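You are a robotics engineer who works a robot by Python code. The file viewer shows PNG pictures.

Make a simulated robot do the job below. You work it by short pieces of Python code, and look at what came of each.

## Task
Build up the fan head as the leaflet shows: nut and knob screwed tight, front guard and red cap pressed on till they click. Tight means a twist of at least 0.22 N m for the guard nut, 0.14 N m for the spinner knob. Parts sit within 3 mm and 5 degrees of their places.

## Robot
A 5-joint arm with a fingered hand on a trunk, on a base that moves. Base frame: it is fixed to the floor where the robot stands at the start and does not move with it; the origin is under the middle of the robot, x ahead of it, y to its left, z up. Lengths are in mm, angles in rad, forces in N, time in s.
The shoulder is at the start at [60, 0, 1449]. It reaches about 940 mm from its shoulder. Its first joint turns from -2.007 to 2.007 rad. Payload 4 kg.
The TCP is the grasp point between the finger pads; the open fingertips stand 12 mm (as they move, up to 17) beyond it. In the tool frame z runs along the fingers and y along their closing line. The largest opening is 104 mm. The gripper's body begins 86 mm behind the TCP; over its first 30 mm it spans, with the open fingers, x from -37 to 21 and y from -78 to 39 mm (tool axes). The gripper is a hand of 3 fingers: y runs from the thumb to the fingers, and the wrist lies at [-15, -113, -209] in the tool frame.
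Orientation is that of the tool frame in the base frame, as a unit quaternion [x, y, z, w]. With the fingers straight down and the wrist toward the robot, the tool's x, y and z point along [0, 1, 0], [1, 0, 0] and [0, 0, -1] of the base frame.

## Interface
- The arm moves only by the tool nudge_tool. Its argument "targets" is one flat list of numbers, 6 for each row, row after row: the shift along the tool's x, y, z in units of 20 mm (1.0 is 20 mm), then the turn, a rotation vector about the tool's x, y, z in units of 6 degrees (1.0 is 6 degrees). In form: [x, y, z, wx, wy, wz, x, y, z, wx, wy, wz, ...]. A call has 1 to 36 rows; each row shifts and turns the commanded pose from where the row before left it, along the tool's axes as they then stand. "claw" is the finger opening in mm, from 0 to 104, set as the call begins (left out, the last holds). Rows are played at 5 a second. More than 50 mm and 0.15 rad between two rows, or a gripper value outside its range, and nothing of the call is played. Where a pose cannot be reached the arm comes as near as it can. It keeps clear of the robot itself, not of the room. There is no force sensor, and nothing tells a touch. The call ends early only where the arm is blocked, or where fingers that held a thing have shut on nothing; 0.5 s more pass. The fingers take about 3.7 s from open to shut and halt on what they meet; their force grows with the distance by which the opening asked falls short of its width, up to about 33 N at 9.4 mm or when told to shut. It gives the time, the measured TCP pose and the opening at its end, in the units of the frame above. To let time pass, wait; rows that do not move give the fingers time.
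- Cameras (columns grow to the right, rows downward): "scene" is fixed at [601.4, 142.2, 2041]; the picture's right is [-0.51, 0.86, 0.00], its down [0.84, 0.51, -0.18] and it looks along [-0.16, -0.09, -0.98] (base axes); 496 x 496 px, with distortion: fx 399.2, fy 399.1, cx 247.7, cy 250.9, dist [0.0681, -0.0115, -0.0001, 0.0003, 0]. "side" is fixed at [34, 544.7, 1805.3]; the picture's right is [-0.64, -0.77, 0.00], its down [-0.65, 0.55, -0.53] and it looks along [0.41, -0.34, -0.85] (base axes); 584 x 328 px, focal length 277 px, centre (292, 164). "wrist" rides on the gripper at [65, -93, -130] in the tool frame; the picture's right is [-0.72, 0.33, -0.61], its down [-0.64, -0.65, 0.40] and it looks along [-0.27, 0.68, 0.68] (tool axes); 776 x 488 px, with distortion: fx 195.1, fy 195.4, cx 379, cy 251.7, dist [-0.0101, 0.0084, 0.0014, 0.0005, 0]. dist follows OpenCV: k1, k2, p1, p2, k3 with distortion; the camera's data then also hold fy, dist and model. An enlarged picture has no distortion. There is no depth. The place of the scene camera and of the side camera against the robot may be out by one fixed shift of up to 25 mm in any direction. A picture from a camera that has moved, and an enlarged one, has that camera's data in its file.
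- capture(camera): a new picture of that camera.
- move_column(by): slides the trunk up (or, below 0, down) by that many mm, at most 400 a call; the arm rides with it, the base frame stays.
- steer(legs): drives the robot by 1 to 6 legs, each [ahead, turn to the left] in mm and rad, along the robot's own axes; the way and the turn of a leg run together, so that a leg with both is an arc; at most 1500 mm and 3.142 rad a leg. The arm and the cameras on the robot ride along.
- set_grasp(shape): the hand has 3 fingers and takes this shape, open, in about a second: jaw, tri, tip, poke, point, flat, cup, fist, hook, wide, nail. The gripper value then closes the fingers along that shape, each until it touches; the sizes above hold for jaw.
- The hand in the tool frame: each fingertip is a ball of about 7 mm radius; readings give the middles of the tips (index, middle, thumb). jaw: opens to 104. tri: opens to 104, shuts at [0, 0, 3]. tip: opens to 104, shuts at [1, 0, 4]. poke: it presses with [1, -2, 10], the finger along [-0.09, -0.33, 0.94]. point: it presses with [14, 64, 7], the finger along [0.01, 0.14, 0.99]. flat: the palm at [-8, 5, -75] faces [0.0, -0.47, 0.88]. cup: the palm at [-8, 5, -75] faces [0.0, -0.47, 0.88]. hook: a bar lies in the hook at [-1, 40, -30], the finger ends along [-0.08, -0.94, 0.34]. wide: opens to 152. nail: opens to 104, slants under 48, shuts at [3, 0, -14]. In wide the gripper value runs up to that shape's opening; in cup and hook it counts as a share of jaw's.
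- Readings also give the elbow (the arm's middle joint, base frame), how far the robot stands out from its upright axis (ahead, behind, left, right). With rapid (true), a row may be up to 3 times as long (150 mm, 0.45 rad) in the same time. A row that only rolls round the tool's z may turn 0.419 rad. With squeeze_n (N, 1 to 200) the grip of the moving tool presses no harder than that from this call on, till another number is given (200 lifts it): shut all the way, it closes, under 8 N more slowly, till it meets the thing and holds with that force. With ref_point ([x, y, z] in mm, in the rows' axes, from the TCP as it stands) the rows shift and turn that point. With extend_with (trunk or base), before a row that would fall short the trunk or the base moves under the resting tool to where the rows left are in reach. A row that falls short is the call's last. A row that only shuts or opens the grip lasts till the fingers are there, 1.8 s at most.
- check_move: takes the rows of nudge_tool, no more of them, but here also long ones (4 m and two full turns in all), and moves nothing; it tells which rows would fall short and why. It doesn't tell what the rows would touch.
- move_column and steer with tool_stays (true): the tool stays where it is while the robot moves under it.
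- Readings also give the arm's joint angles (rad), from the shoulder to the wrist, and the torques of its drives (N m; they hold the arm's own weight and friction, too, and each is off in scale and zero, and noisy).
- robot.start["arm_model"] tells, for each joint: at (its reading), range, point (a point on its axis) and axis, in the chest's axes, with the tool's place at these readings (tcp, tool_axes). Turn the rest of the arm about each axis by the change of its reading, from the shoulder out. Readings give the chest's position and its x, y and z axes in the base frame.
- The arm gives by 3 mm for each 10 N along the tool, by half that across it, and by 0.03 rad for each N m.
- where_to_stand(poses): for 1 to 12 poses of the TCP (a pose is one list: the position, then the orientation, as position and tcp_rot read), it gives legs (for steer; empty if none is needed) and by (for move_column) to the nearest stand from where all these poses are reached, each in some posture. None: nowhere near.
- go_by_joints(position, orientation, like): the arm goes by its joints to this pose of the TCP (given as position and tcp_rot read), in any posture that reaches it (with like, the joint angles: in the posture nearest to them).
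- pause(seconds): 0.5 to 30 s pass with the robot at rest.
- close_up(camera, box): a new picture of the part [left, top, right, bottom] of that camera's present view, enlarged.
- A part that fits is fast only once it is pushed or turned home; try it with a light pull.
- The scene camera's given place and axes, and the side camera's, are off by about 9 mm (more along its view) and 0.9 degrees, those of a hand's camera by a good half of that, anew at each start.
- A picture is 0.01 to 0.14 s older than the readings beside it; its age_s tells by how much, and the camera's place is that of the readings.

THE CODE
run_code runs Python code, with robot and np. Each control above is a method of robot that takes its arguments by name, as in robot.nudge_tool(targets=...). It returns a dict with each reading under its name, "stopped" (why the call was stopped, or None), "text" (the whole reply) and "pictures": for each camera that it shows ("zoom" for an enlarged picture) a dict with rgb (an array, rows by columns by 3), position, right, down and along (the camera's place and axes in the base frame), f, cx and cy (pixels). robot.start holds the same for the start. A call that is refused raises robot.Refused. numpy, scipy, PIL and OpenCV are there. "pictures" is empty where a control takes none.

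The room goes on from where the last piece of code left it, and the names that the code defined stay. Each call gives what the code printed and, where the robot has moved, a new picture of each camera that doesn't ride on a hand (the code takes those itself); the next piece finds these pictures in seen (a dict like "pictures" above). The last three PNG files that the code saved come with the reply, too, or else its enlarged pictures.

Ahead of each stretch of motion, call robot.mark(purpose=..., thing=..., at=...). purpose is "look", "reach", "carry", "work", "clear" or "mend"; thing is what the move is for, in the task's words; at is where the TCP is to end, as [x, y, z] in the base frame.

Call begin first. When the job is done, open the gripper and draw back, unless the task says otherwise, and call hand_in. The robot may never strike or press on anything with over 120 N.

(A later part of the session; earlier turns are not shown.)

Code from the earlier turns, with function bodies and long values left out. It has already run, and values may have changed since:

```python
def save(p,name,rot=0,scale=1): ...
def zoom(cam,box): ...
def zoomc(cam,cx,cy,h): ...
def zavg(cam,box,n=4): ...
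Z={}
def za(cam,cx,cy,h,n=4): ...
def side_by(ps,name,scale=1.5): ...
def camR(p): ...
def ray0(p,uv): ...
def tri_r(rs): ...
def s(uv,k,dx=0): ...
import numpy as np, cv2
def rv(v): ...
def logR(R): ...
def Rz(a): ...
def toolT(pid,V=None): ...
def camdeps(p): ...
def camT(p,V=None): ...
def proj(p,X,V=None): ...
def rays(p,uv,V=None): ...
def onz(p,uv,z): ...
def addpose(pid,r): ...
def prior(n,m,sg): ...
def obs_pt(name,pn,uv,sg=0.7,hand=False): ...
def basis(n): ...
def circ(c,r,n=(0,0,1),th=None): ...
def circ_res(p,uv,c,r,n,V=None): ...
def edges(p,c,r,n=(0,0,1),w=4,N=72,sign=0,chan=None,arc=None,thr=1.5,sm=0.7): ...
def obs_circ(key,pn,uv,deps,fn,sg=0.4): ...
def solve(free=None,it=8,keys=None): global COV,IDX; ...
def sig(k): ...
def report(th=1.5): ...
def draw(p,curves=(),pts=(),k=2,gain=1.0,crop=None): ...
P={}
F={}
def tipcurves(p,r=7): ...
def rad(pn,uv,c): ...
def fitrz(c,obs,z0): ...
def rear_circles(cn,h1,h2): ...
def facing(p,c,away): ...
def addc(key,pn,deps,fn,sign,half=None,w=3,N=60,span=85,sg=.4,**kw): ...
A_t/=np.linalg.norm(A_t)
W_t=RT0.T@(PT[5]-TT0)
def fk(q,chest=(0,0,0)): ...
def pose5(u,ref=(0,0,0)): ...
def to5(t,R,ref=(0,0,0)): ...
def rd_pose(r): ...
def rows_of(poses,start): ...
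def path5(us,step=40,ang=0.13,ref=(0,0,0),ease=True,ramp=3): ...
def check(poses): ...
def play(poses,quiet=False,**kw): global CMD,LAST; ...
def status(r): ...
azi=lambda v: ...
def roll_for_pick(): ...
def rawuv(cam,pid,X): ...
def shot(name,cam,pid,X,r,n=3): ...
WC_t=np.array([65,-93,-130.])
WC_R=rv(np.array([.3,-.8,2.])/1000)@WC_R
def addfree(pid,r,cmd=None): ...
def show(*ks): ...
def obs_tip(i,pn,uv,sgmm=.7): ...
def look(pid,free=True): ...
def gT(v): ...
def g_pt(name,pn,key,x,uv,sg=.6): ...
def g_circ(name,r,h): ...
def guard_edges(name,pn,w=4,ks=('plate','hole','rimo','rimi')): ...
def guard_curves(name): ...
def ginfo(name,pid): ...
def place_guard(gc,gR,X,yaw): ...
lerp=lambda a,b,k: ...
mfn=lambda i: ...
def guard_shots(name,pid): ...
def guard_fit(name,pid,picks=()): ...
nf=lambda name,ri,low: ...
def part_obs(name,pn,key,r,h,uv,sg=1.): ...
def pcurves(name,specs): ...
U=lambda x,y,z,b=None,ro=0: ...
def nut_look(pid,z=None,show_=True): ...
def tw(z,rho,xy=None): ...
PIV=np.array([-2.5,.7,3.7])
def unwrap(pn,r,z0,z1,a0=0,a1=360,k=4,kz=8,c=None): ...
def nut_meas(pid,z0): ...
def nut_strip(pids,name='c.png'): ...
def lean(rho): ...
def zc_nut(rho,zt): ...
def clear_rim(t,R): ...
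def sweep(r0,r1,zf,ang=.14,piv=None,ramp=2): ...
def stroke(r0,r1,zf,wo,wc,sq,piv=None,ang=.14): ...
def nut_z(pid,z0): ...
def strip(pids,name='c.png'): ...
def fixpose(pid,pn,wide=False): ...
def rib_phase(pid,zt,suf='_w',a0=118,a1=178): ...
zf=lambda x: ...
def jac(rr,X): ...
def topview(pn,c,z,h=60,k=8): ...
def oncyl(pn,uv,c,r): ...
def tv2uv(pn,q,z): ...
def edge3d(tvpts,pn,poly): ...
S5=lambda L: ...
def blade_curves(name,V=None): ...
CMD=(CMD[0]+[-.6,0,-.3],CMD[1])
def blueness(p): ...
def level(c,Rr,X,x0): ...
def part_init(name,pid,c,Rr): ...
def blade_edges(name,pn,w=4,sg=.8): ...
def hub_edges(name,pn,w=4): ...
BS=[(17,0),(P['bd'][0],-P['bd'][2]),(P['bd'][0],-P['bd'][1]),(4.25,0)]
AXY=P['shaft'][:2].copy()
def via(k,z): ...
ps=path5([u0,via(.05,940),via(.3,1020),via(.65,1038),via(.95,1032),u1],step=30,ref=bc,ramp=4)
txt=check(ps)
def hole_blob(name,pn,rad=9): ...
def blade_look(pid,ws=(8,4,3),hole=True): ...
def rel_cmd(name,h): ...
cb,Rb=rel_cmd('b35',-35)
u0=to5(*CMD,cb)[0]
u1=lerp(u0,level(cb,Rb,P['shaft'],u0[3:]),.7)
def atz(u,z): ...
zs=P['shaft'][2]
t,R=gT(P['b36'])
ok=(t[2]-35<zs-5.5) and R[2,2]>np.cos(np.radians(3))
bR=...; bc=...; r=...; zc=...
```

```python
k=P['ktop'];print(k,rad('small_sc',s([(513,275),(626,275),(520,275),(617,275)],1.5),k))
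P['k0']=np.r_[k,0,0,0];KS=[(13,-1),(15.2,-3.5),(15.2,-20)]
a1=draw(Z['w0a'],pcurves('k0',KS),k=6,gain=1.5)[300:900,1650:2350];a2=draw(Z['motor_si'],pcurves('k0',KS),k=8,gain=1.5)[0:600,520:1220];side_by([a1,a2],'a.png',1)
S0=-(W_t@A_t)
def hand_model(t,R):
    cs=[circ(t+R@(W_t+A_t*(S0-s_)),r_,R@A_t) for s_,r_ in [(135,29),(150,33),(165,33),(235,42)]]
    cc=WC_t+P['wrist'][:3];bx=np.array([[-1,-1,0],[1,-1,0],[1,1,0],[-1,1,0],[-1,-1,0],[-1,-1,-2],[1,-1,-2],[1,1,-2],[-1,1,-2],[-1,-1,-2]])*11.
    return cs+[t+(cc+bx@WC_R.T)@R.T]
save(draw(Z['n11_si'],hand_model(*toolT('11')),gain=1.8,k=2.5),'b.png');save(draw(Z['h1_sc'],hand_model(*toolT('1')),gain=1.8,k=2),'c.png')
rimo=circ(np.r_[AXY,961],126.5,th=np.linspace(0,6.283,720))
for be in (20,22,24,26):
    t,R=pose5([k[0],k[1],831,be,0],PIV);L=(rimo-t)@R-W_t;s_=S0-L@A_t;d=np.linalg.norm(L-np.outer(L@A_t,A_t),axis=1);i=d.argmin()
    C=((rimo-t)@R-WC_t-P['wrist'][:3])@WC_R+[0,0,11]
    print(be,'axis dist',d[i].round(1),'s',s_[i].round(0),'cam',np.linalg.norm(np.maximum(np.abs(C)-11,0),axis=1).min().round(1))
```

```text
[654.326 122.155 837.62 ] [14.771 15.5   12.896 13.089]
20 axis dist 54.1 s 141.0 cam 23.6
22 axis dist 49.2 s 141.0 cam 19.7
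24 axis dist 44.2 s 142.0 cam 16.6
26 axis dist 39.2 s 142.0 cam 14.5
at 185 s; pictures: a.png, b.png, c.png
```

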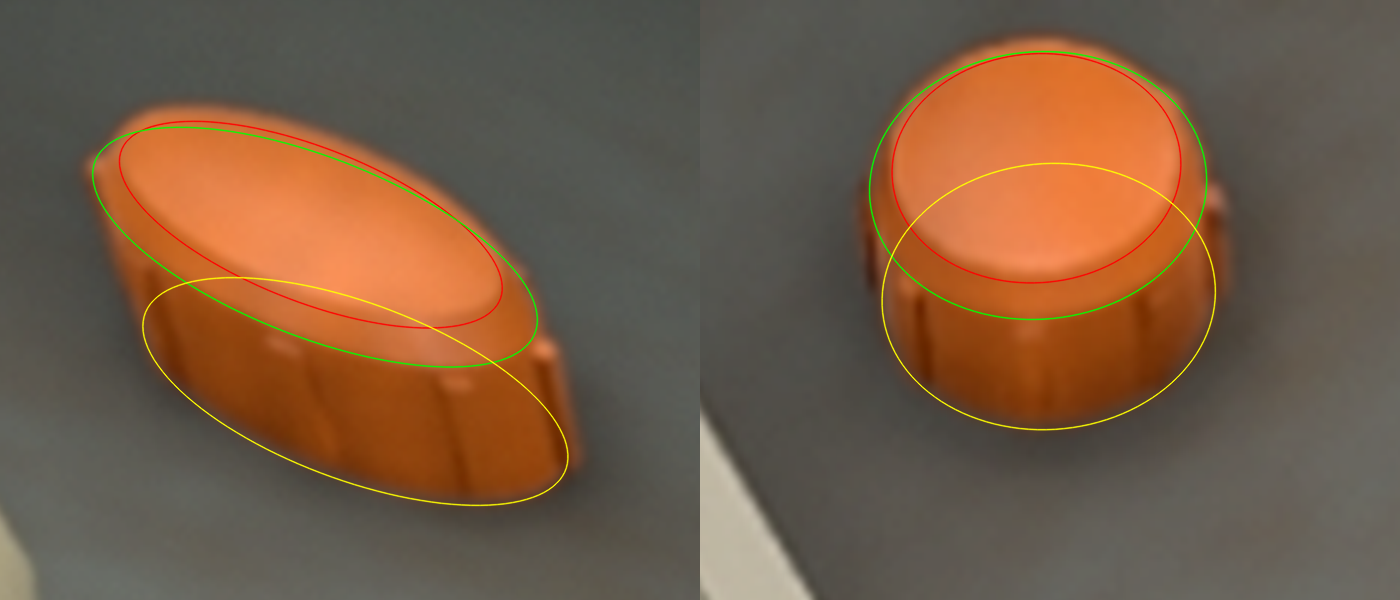

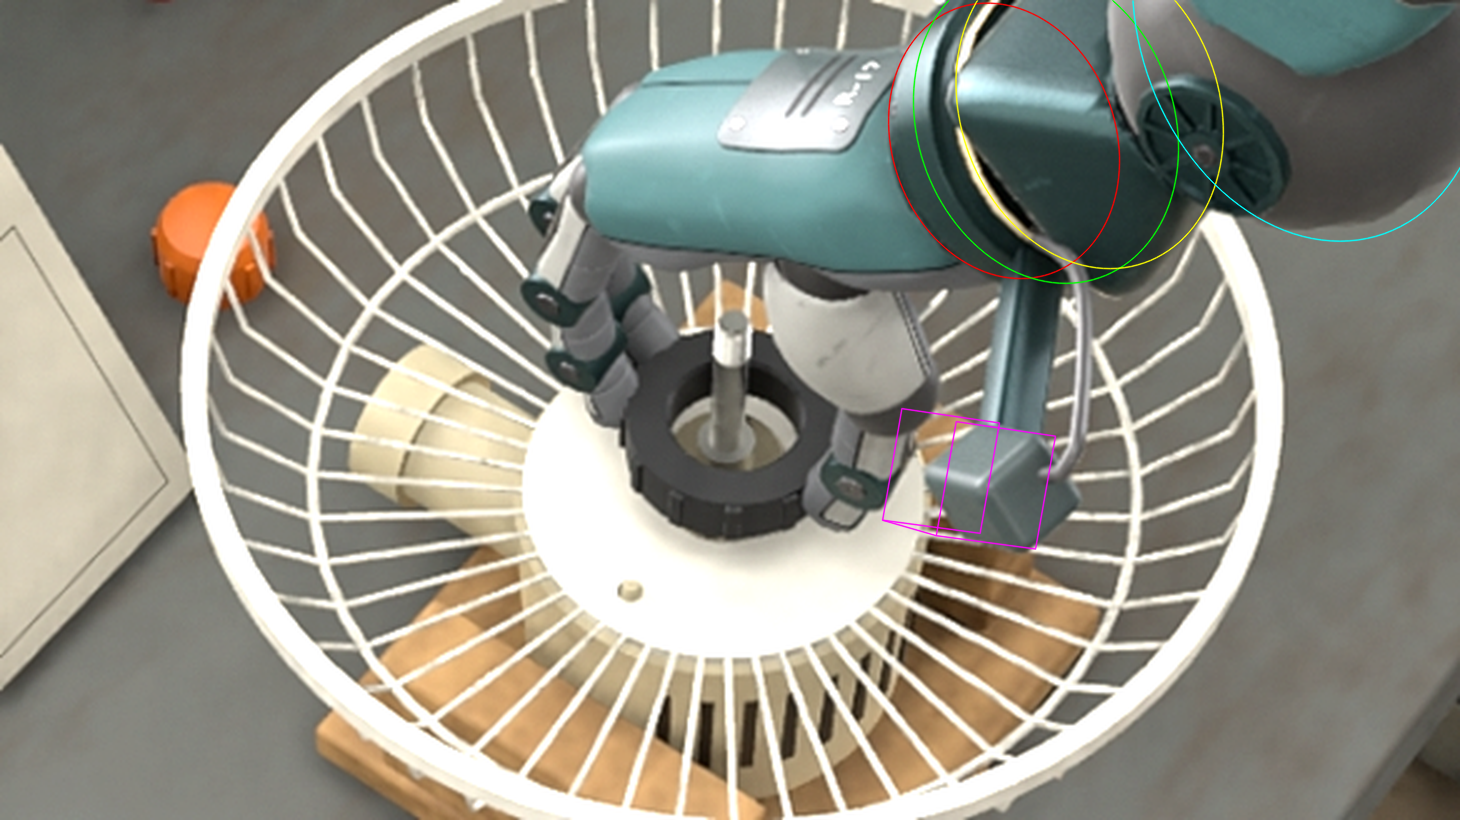

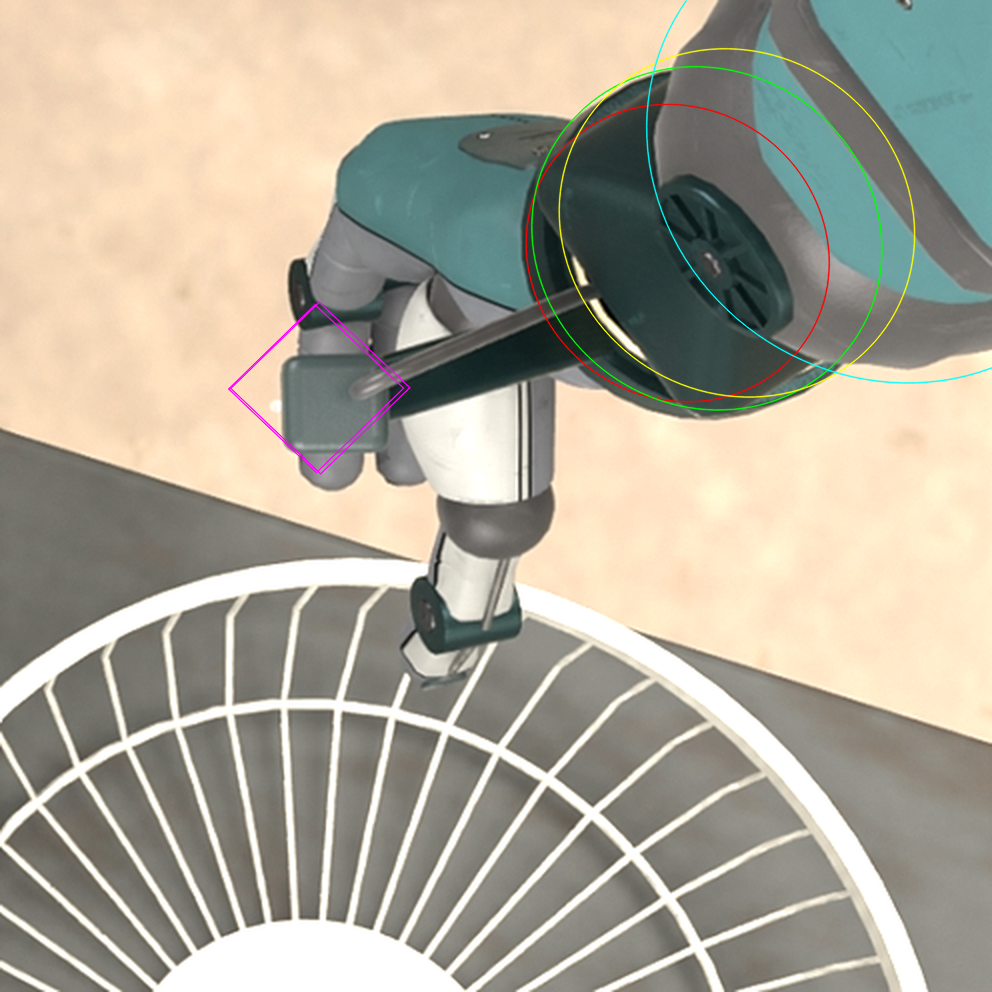

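```python
r=play([pose5(atz(u1,zc-3),cb)])
uk=np.array([k[0],k[1],830.9,23,0]);KP=np.array([-2.3,0,3.7])
u0=to5(*CMD,KP)[0]
ps=[CMD]+path5([u0,u0+[0,0,25,0,0],u0+[8,1,48,0,2],[590,118,1015,26,-10],uk+[5,1,150,0,0],uk+[2,.4,90,0,0],uk+[0,0,32,0,0]],step=30,ref=KP,ramp=3)
txt=check(ps);print(len(ps),txt)
if 'fall short' not in txt:
    robot.mark(purpose='reach',thing='spinner knob',at=[float(x) for x in pose5(uk,KP)[0]])
    r=play(ps,claw=54);print(r['fingertips']);look('38',False)
    shot('k38_w','wrist','38',k+[0,0,5],45);shot('k38_si','side','38',[560,130,960],110);shot('k38_sc','scene','38',[530,120,960],130)
    P['k0'][2]+=.9;KS=[(13,-.8),(15.2,-3.7),(15.2,-20.7)]
    save(draw(Z['k38_w'],pcurves('k0',KS)+tipcurves(Z['k38_w']),gain=1.5),'a.png');side_by([draw(Z['k38'+sf],blade_curves('b37'),gain=1.4) for sf in ['_sc','_si']],'b.png',.9)
```

```text
t 185.5 pos [462.  115.5 959.2] err [-0.238 -0.445  0.325] rot err mrad [ 0.7  0.7 -0.2] w 34.1 tq [0.69, -12.09, -2.8, -0.58, -0.05] chest [-0.0, -0.5, 1260.0] stop None
16 every row is in reach
fingertips at the last pose, as now bent (base frame): [[672.0, 134.0, 856.0], [677.0, 118.0, 855.0], [627.0, 119.0, 869.0]]
t 189.8 pos [655.  124.8 865.7] err [ 0.208  0.221 -0.79 ] rot err mrad [ 1.9  0.4 -3.6] w 54.2 tq [0.48, -20.96, -5.24, -0.65, -0.03] chest [0.3, -0.5, 1259.9] stop None
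[[5.7, 34.3, 4.0], [-11.1, 33.6, 4.3], [0.6, -35.5, 2.2]]
at 190 s; pictures: scene, side, a.png, b.png
```

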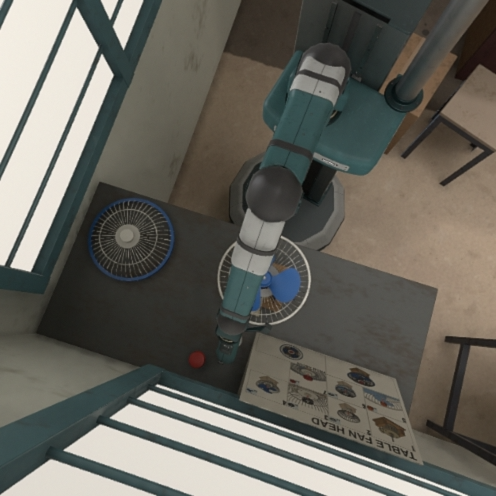

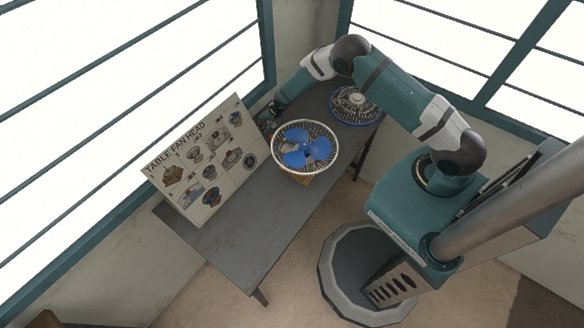

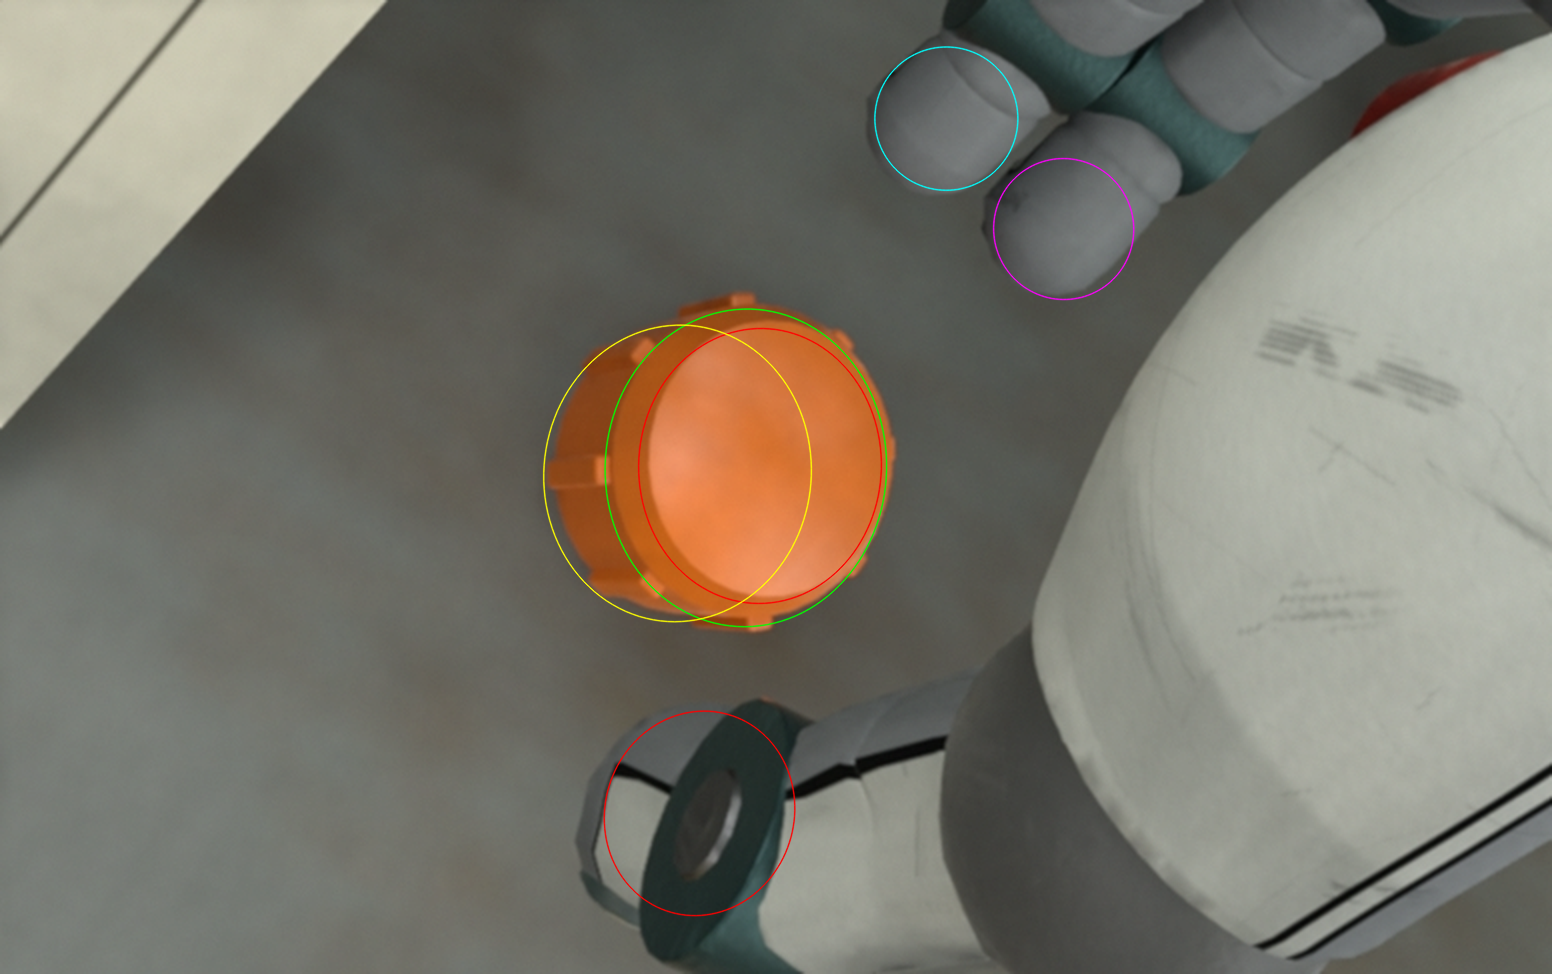

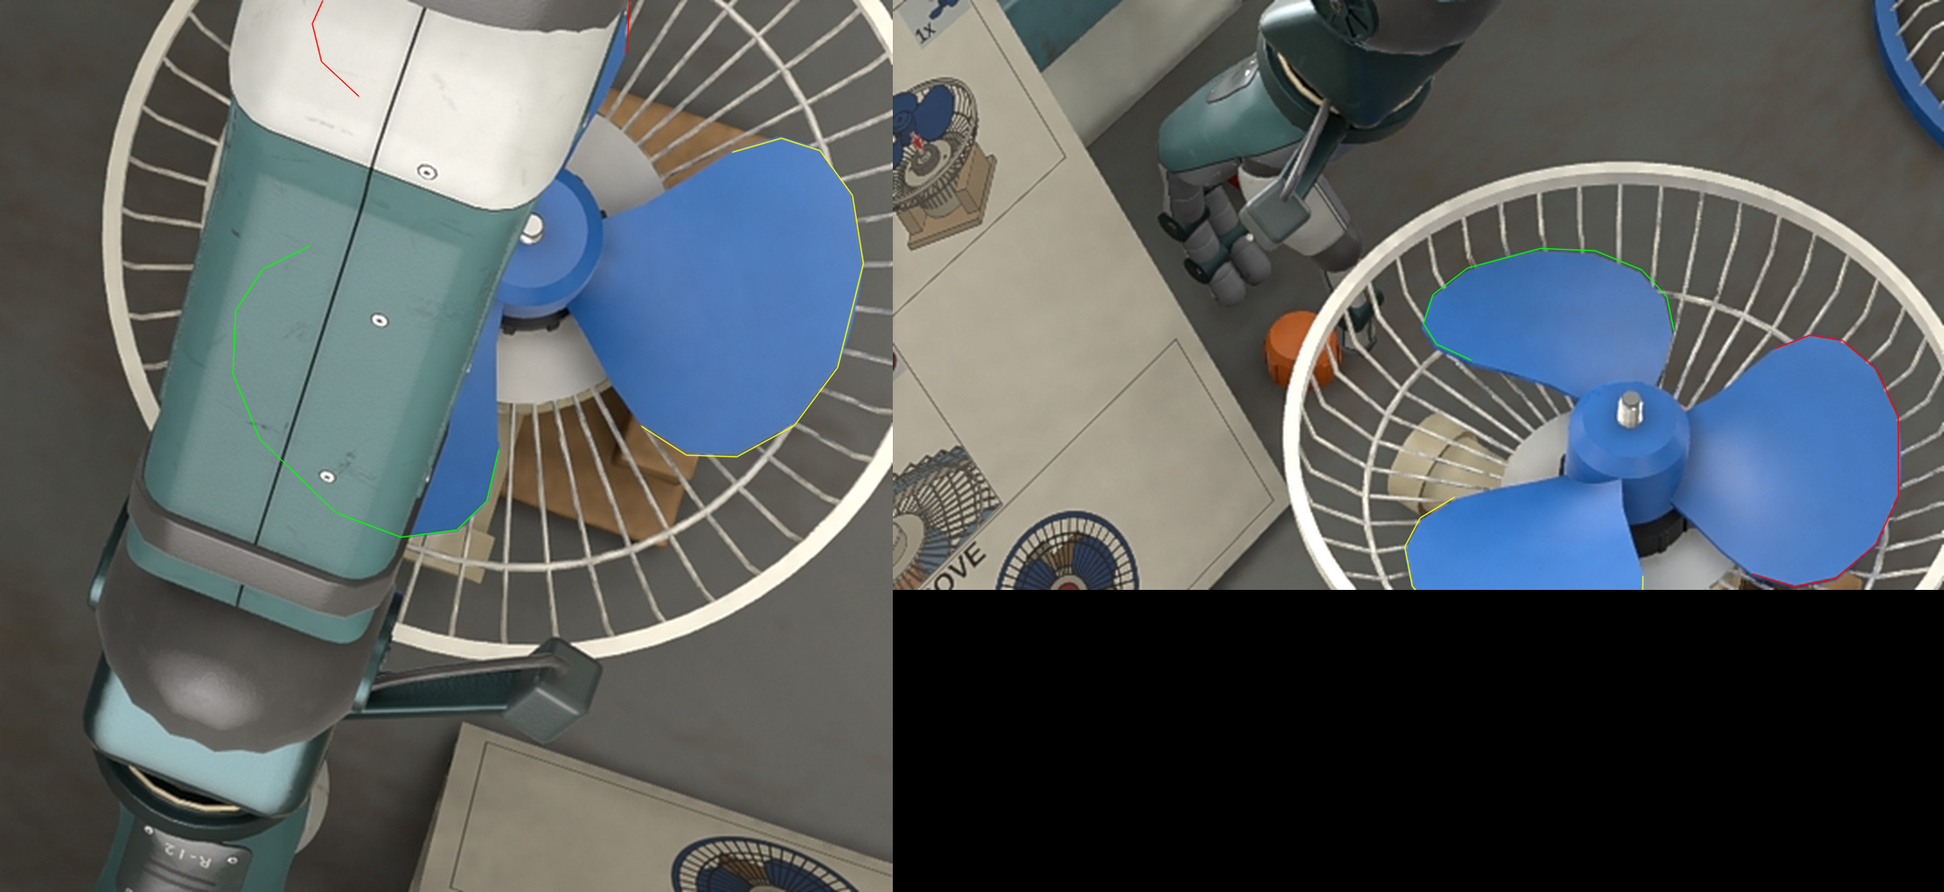

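```python
P['kd']=np.array([12.9,15.1,3.,20.]);prior('kd',P['kd'],[.5,.5,1,1.5])
P['k0']=np.r_[k+[.6,-.6,.3],0,0,0];prior('k0',P['k0'],[3,3,3,.1,.1,.1])
kT=lambda n:g_circ(n,lambda V:V['kd'][0],0);kC=lambda n:g_circ(n,lambda V:V['kd'][1],lambda V:-V['kd'][2]);kB=lambda n:g_circ(n,lambda V:V['kd'][1],lambda V:-V['kd'][3])
def knob_edges(n,pn,w=3,arcs=None,sg=.6):
    a=facing(Z[pn],P[n][:3],False);arcs=arcs or [(a-180,a+175),(a-60,a+60),(a-60,a+60)];o=[]
    for key,fn,arc,ch,thr in [('t',kT,arcs[0],(1,.3,0),4),('c',kC,arcs[1],(1,0,0),3),('b',kB,arcs[2],(1,0,-1),6)]:
        if arc: o.append(len(addc(n+key,pn,[n,'kd'],fn(n),-1,arc=arc,w=w,N=50 if key=='t' else 30,chan=ch,thr=thr,sg=sg)))
    return o
for w_ in (4,2.5):
    for pn in ['k38_w','w0a','motor_si','small_si']: knob_edges('k0',pn,w_*(1 if pn=='k38_w' else .6),None if pn=='k38_w' else [(facing(Z[pn],k,0)-70,facing(Z[pn],k,0)+70)]*3)
    knob_edges('k0','small_sc',2.5,[(0,355),None,None])
    print(solve(['k0','kd','pose:38']))
show('k0','kd','pose:38');kd=P['kd'];KS=[(kd[0],0),(kd[1],-kd[2]),(kd[1],-kd[3])]
save(draw(Z['k38_w'],pcurves('k0',KS),gain=1.5),'c.png')
k=P['k0'][:3].copy();uk=np.array([k[0],k[1],831.4,23,0])
play(path5([to5(*CMD,KP)[0],uk],step=9,ref=KP),claw=39)
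r=play([CMD],claw=0,squeeze_n=14);print(r['fingertips']);look('39',False)
shot('k39_w','wrist','39',k-[0,0,5],40);shot('k39_si','side','39',k,45)
save(draw(Z['k39_w'],pcurves('k0',KS)+tipcurves(Z['k39_w']),gain=1.5),'a.png');save(draw(Z['k39_si'],pcurves('k0',KS),gain=1.5,k=2.5),'b.png')
```

```text
59.84407830921223
26.960734940296458
k0 [654.5  122.08 838.04   0.    -0.    -0.  ] [0.09 0.06 0.14 0.1  0.1  0.1 ]
kd [13.06 15.18  3.96 19.75] [0.04 0.09 0.2  0.2 ]
pose:38 [-0.83  0.02 -0.53 -0.15  0.43 -0.03] [0.2  0.18 0.54 2.25 2.23 2.5 ]
t 191.4 pos [654.9 125.4 837.6] err [-0.068  0.892  2.61 ] rot err mrad [ 3.9 -6.4 -3.5] w 36.5 tq [-0.01, -16.48, -2.59, -0.01, -0.11] chest [-0.3, -0.7, 1260.0] stop None
t 192.7 pos [653.9 124.1 836.5] err [-1.068 -0.408  1.51 ] rot err mrad [ 2.5 -2.3 -0.6] w 24.9 tq [1.31, -17.52, -3.77, 0.02, -0.1] chest [-0.2, -0.4, 1259.9] stop None
[[5.7, 19.1, 4.8], [-11.0, 20.0, 3.7], [-0.4, -17.9, 3.4]]
at 193 s; pictures: scene, side, c.png, a.png, b.png
```

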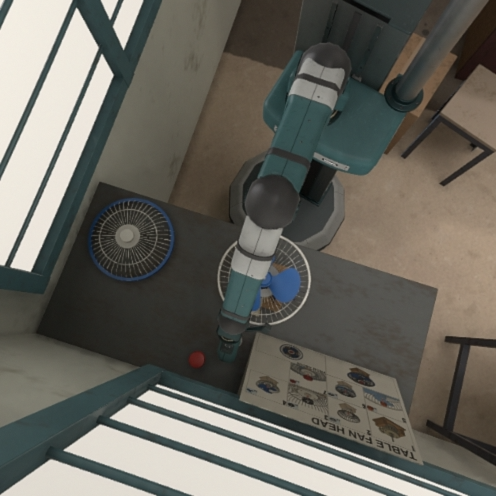

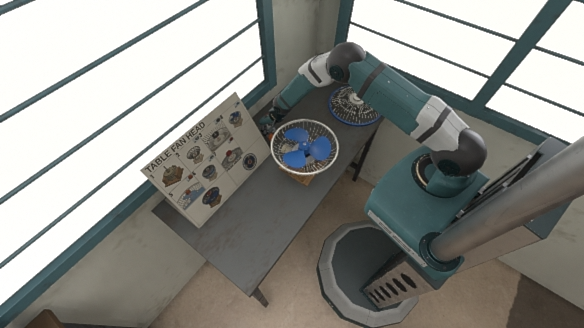

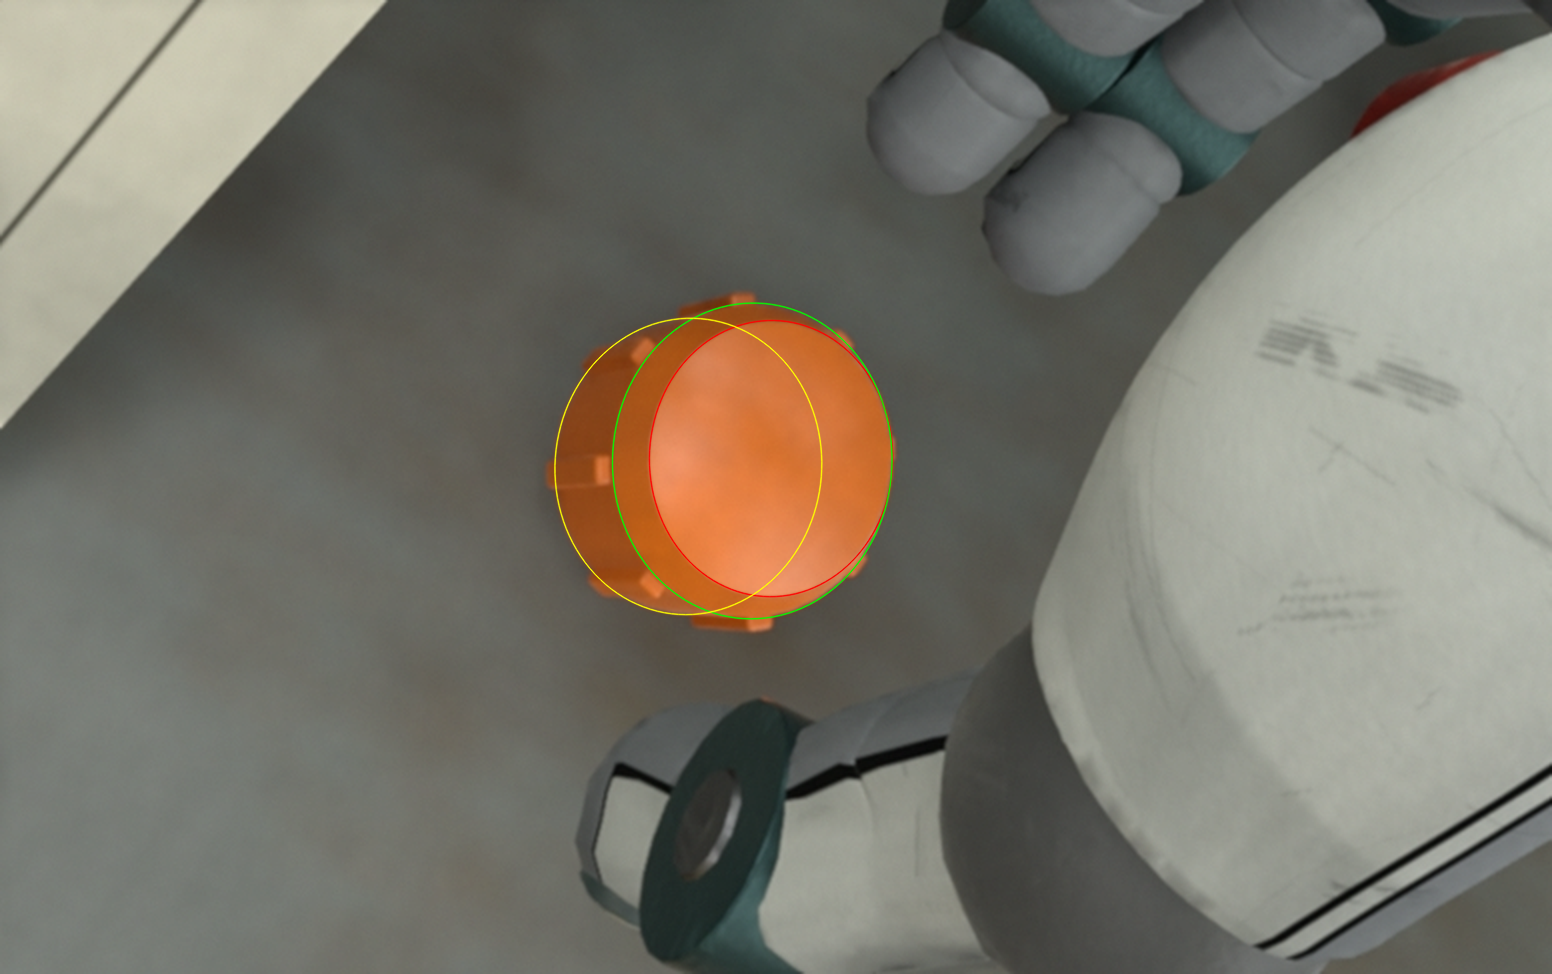

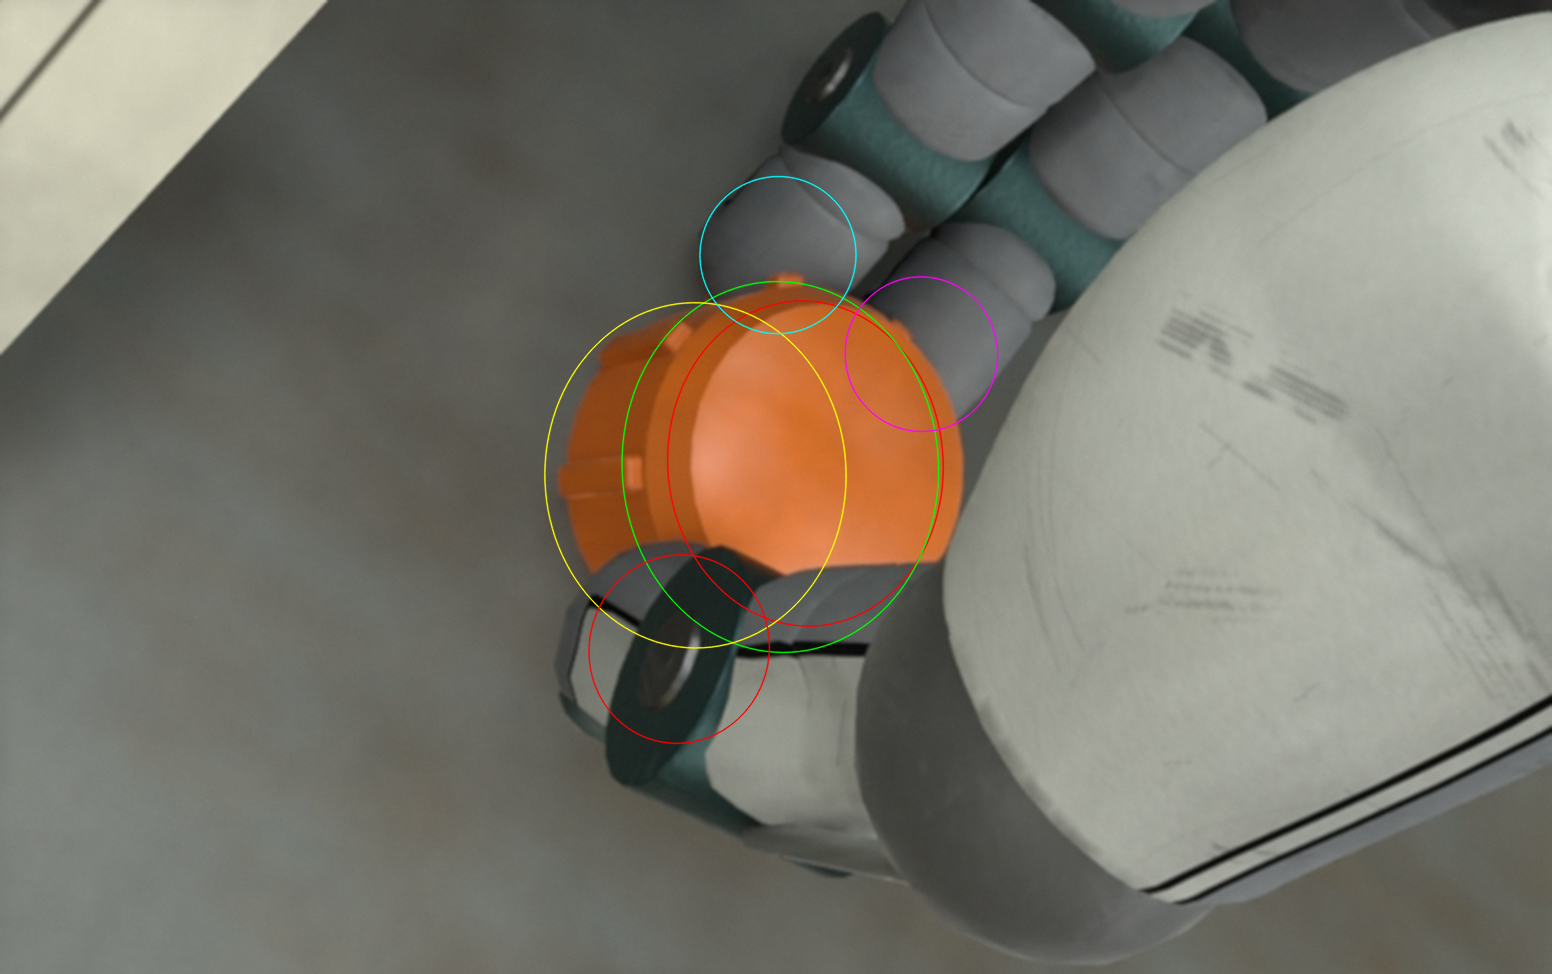

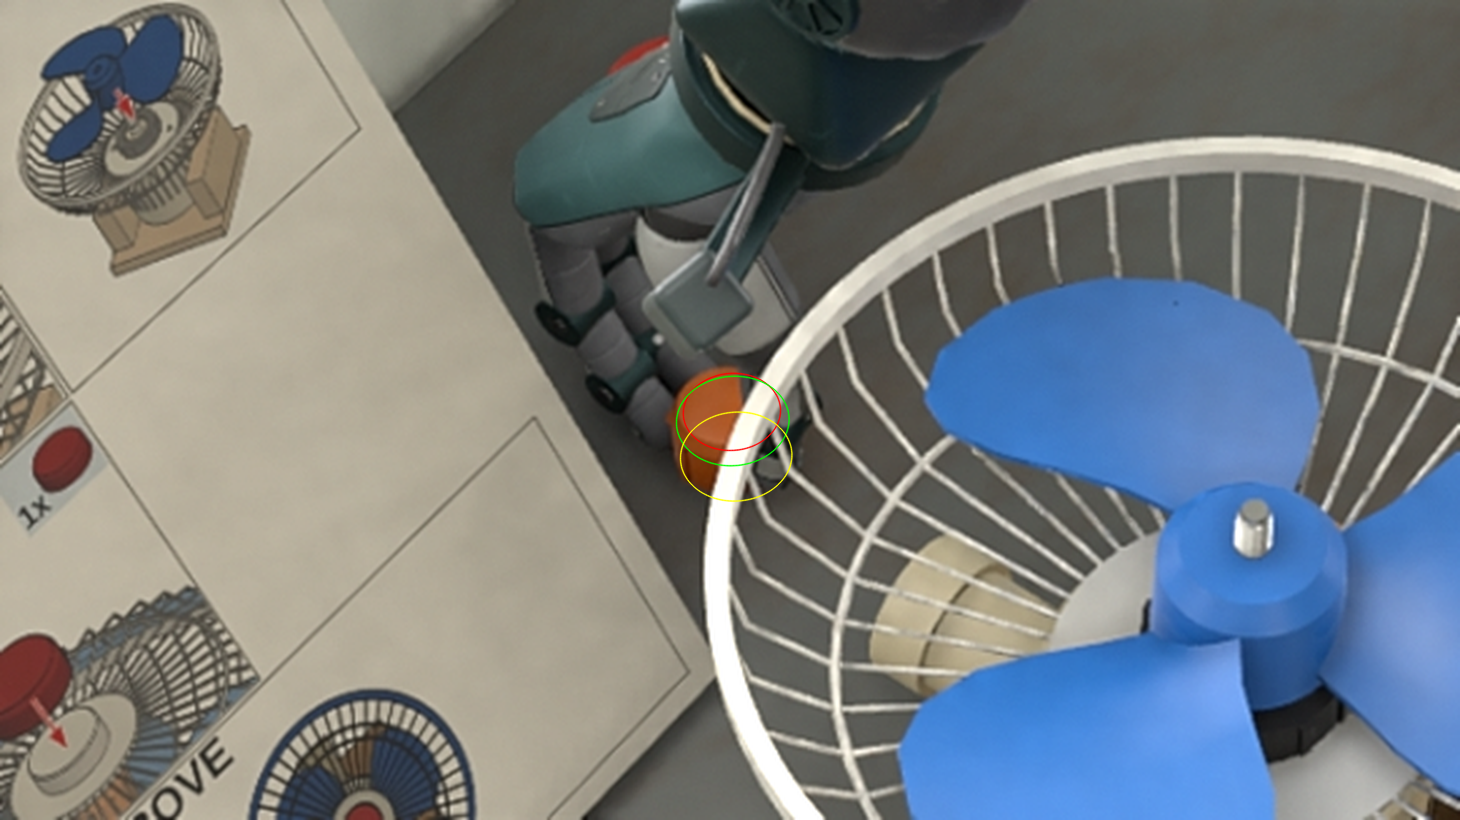

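```python
P['k39']=np.r_[k+[.8,-2,0],0,0,0];prior('k39',P['k39'],[5,5,3,200,200,.1])
obs_circ('k39t','k39_w',s([(692,460),(700,400),(727,345),(775,310),(830,302),(885,326),(930,373),(957,425),(962,485),(950,535),(702,525)],2),['k39','kd'],kT('k39'),.7)
obs_circ('k39b','k39_w',s([(569,440),(580,398),(572,520),(586,560)],2),['k39','kd'],kB('k39'),.7)
solve(['k39'])
print(knob_edges('k39','k39_w',3,[(-100,125),(60,125),(65,135)]),knob_edges('k39','k39_si',2,[(0,120),None,(70,105)]))
solve(['k39','pose:39']);show('k39','pose:39');kc,kR=ginfo('k39','39')
save(draw(Z['k39_w'],pcurves('k39',KS),gain=1.5),'c.png')
u0=to5(*CMD,kc)[0];u1=level(kc,kR,P['shaft']+[0,0,kd[3]+6],u0[3:]);print(u0,u1)
def knob_look(pid,ws=(7,4,2.5)):
    name='k'+pid;X=part_init(name,pid,kc,kR);prior(name,P[name],[3,3,3,100,100,.1]);fr=[name,'pose:'+pid]
    shot(name+'_w','wrist',pid,X-[0,0,20],45);shot(name+'_si','side',pid,X-[0,0,15],45,6);shot(name+'_sc','scene',pid,X,45,6)
    return name,fr
ps=path5([u0,u0+[1,0,40,0,0],u0+[4,1,110,0,0],u0+[0,0,160,0,0],via(.3,1022),via(.9,1018),u1],step=30,ref=kc,ramp=4);txt=check(ps);print(len(ps),txt)
if 'fall short' not in txt and abs(u1[3]-25)<10 and abs(u1[4])<12:
    robot.mark(purpose='carry',thing='spinner knob',at=[float(AXY[0]),float(AXY[1]),990.])
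    r=play(ps);print(r['fingertips']);look('40',False);name,fr=knob_look('40')
    save(draw(Z[name+'_w'],pcurves(name,KS)+pcurves('b37',BS),gain=1.4),'a.png');side_by([draw(Z[name+sf],pcurves(name,KS),gain=1.4) for sf in ['_sc','_si']],'b.png',.9)
```

```text
[44, 25, 23] [16, 14]
k39 [656.86 121.9  838.06  -3.32  13.67   0.  ] [0.5  0.31 0.64 3.87 7.91 0.1 ]
pose:39 [ 0.93  1.42  0.06 -0.11 -0.12  0.08] [0.46 0.29 0.56 2.45 2.49 2.5 ]
centre [656.857 121.904 838.056] normal [0.014 0.003 1.   ] tilt 0.8060254878330163 yaw -0.0013001023322292918 | in hand: c [-3.915  0.944 -1.784] tilt along h 23.27419728581627 along x 0.1534786889461317
[657.001 120.9   836.493  23.      0.   ] [ 464.74   109.746 1003.967   23.968    0.378]
16 every row is in reach
fingertips at the last pose, as now bent (base frame): [[477.0, 123.0, 993.0], [483.0, 107.0, 994.0], [444.0, 109.0, 1003.0]]
t 196.3 pos [ 461.   112.6 1002. ] err [-1.553 -0.657 -0.452] rot err mrad [ 0.2  3.3 -3.6] w 23.6 tq [0.69, -13.45, -3.88, -0.7, -0.05] chest [0.3, -0.4, 1259.9] stop None
[[5.7, 19.1, 4.8], [-11.2, 21.1, 4.0], [0.2, -19.1, 3.5]]
at 196 s; pictures: scene, side, c.png, a.png, b.png
```

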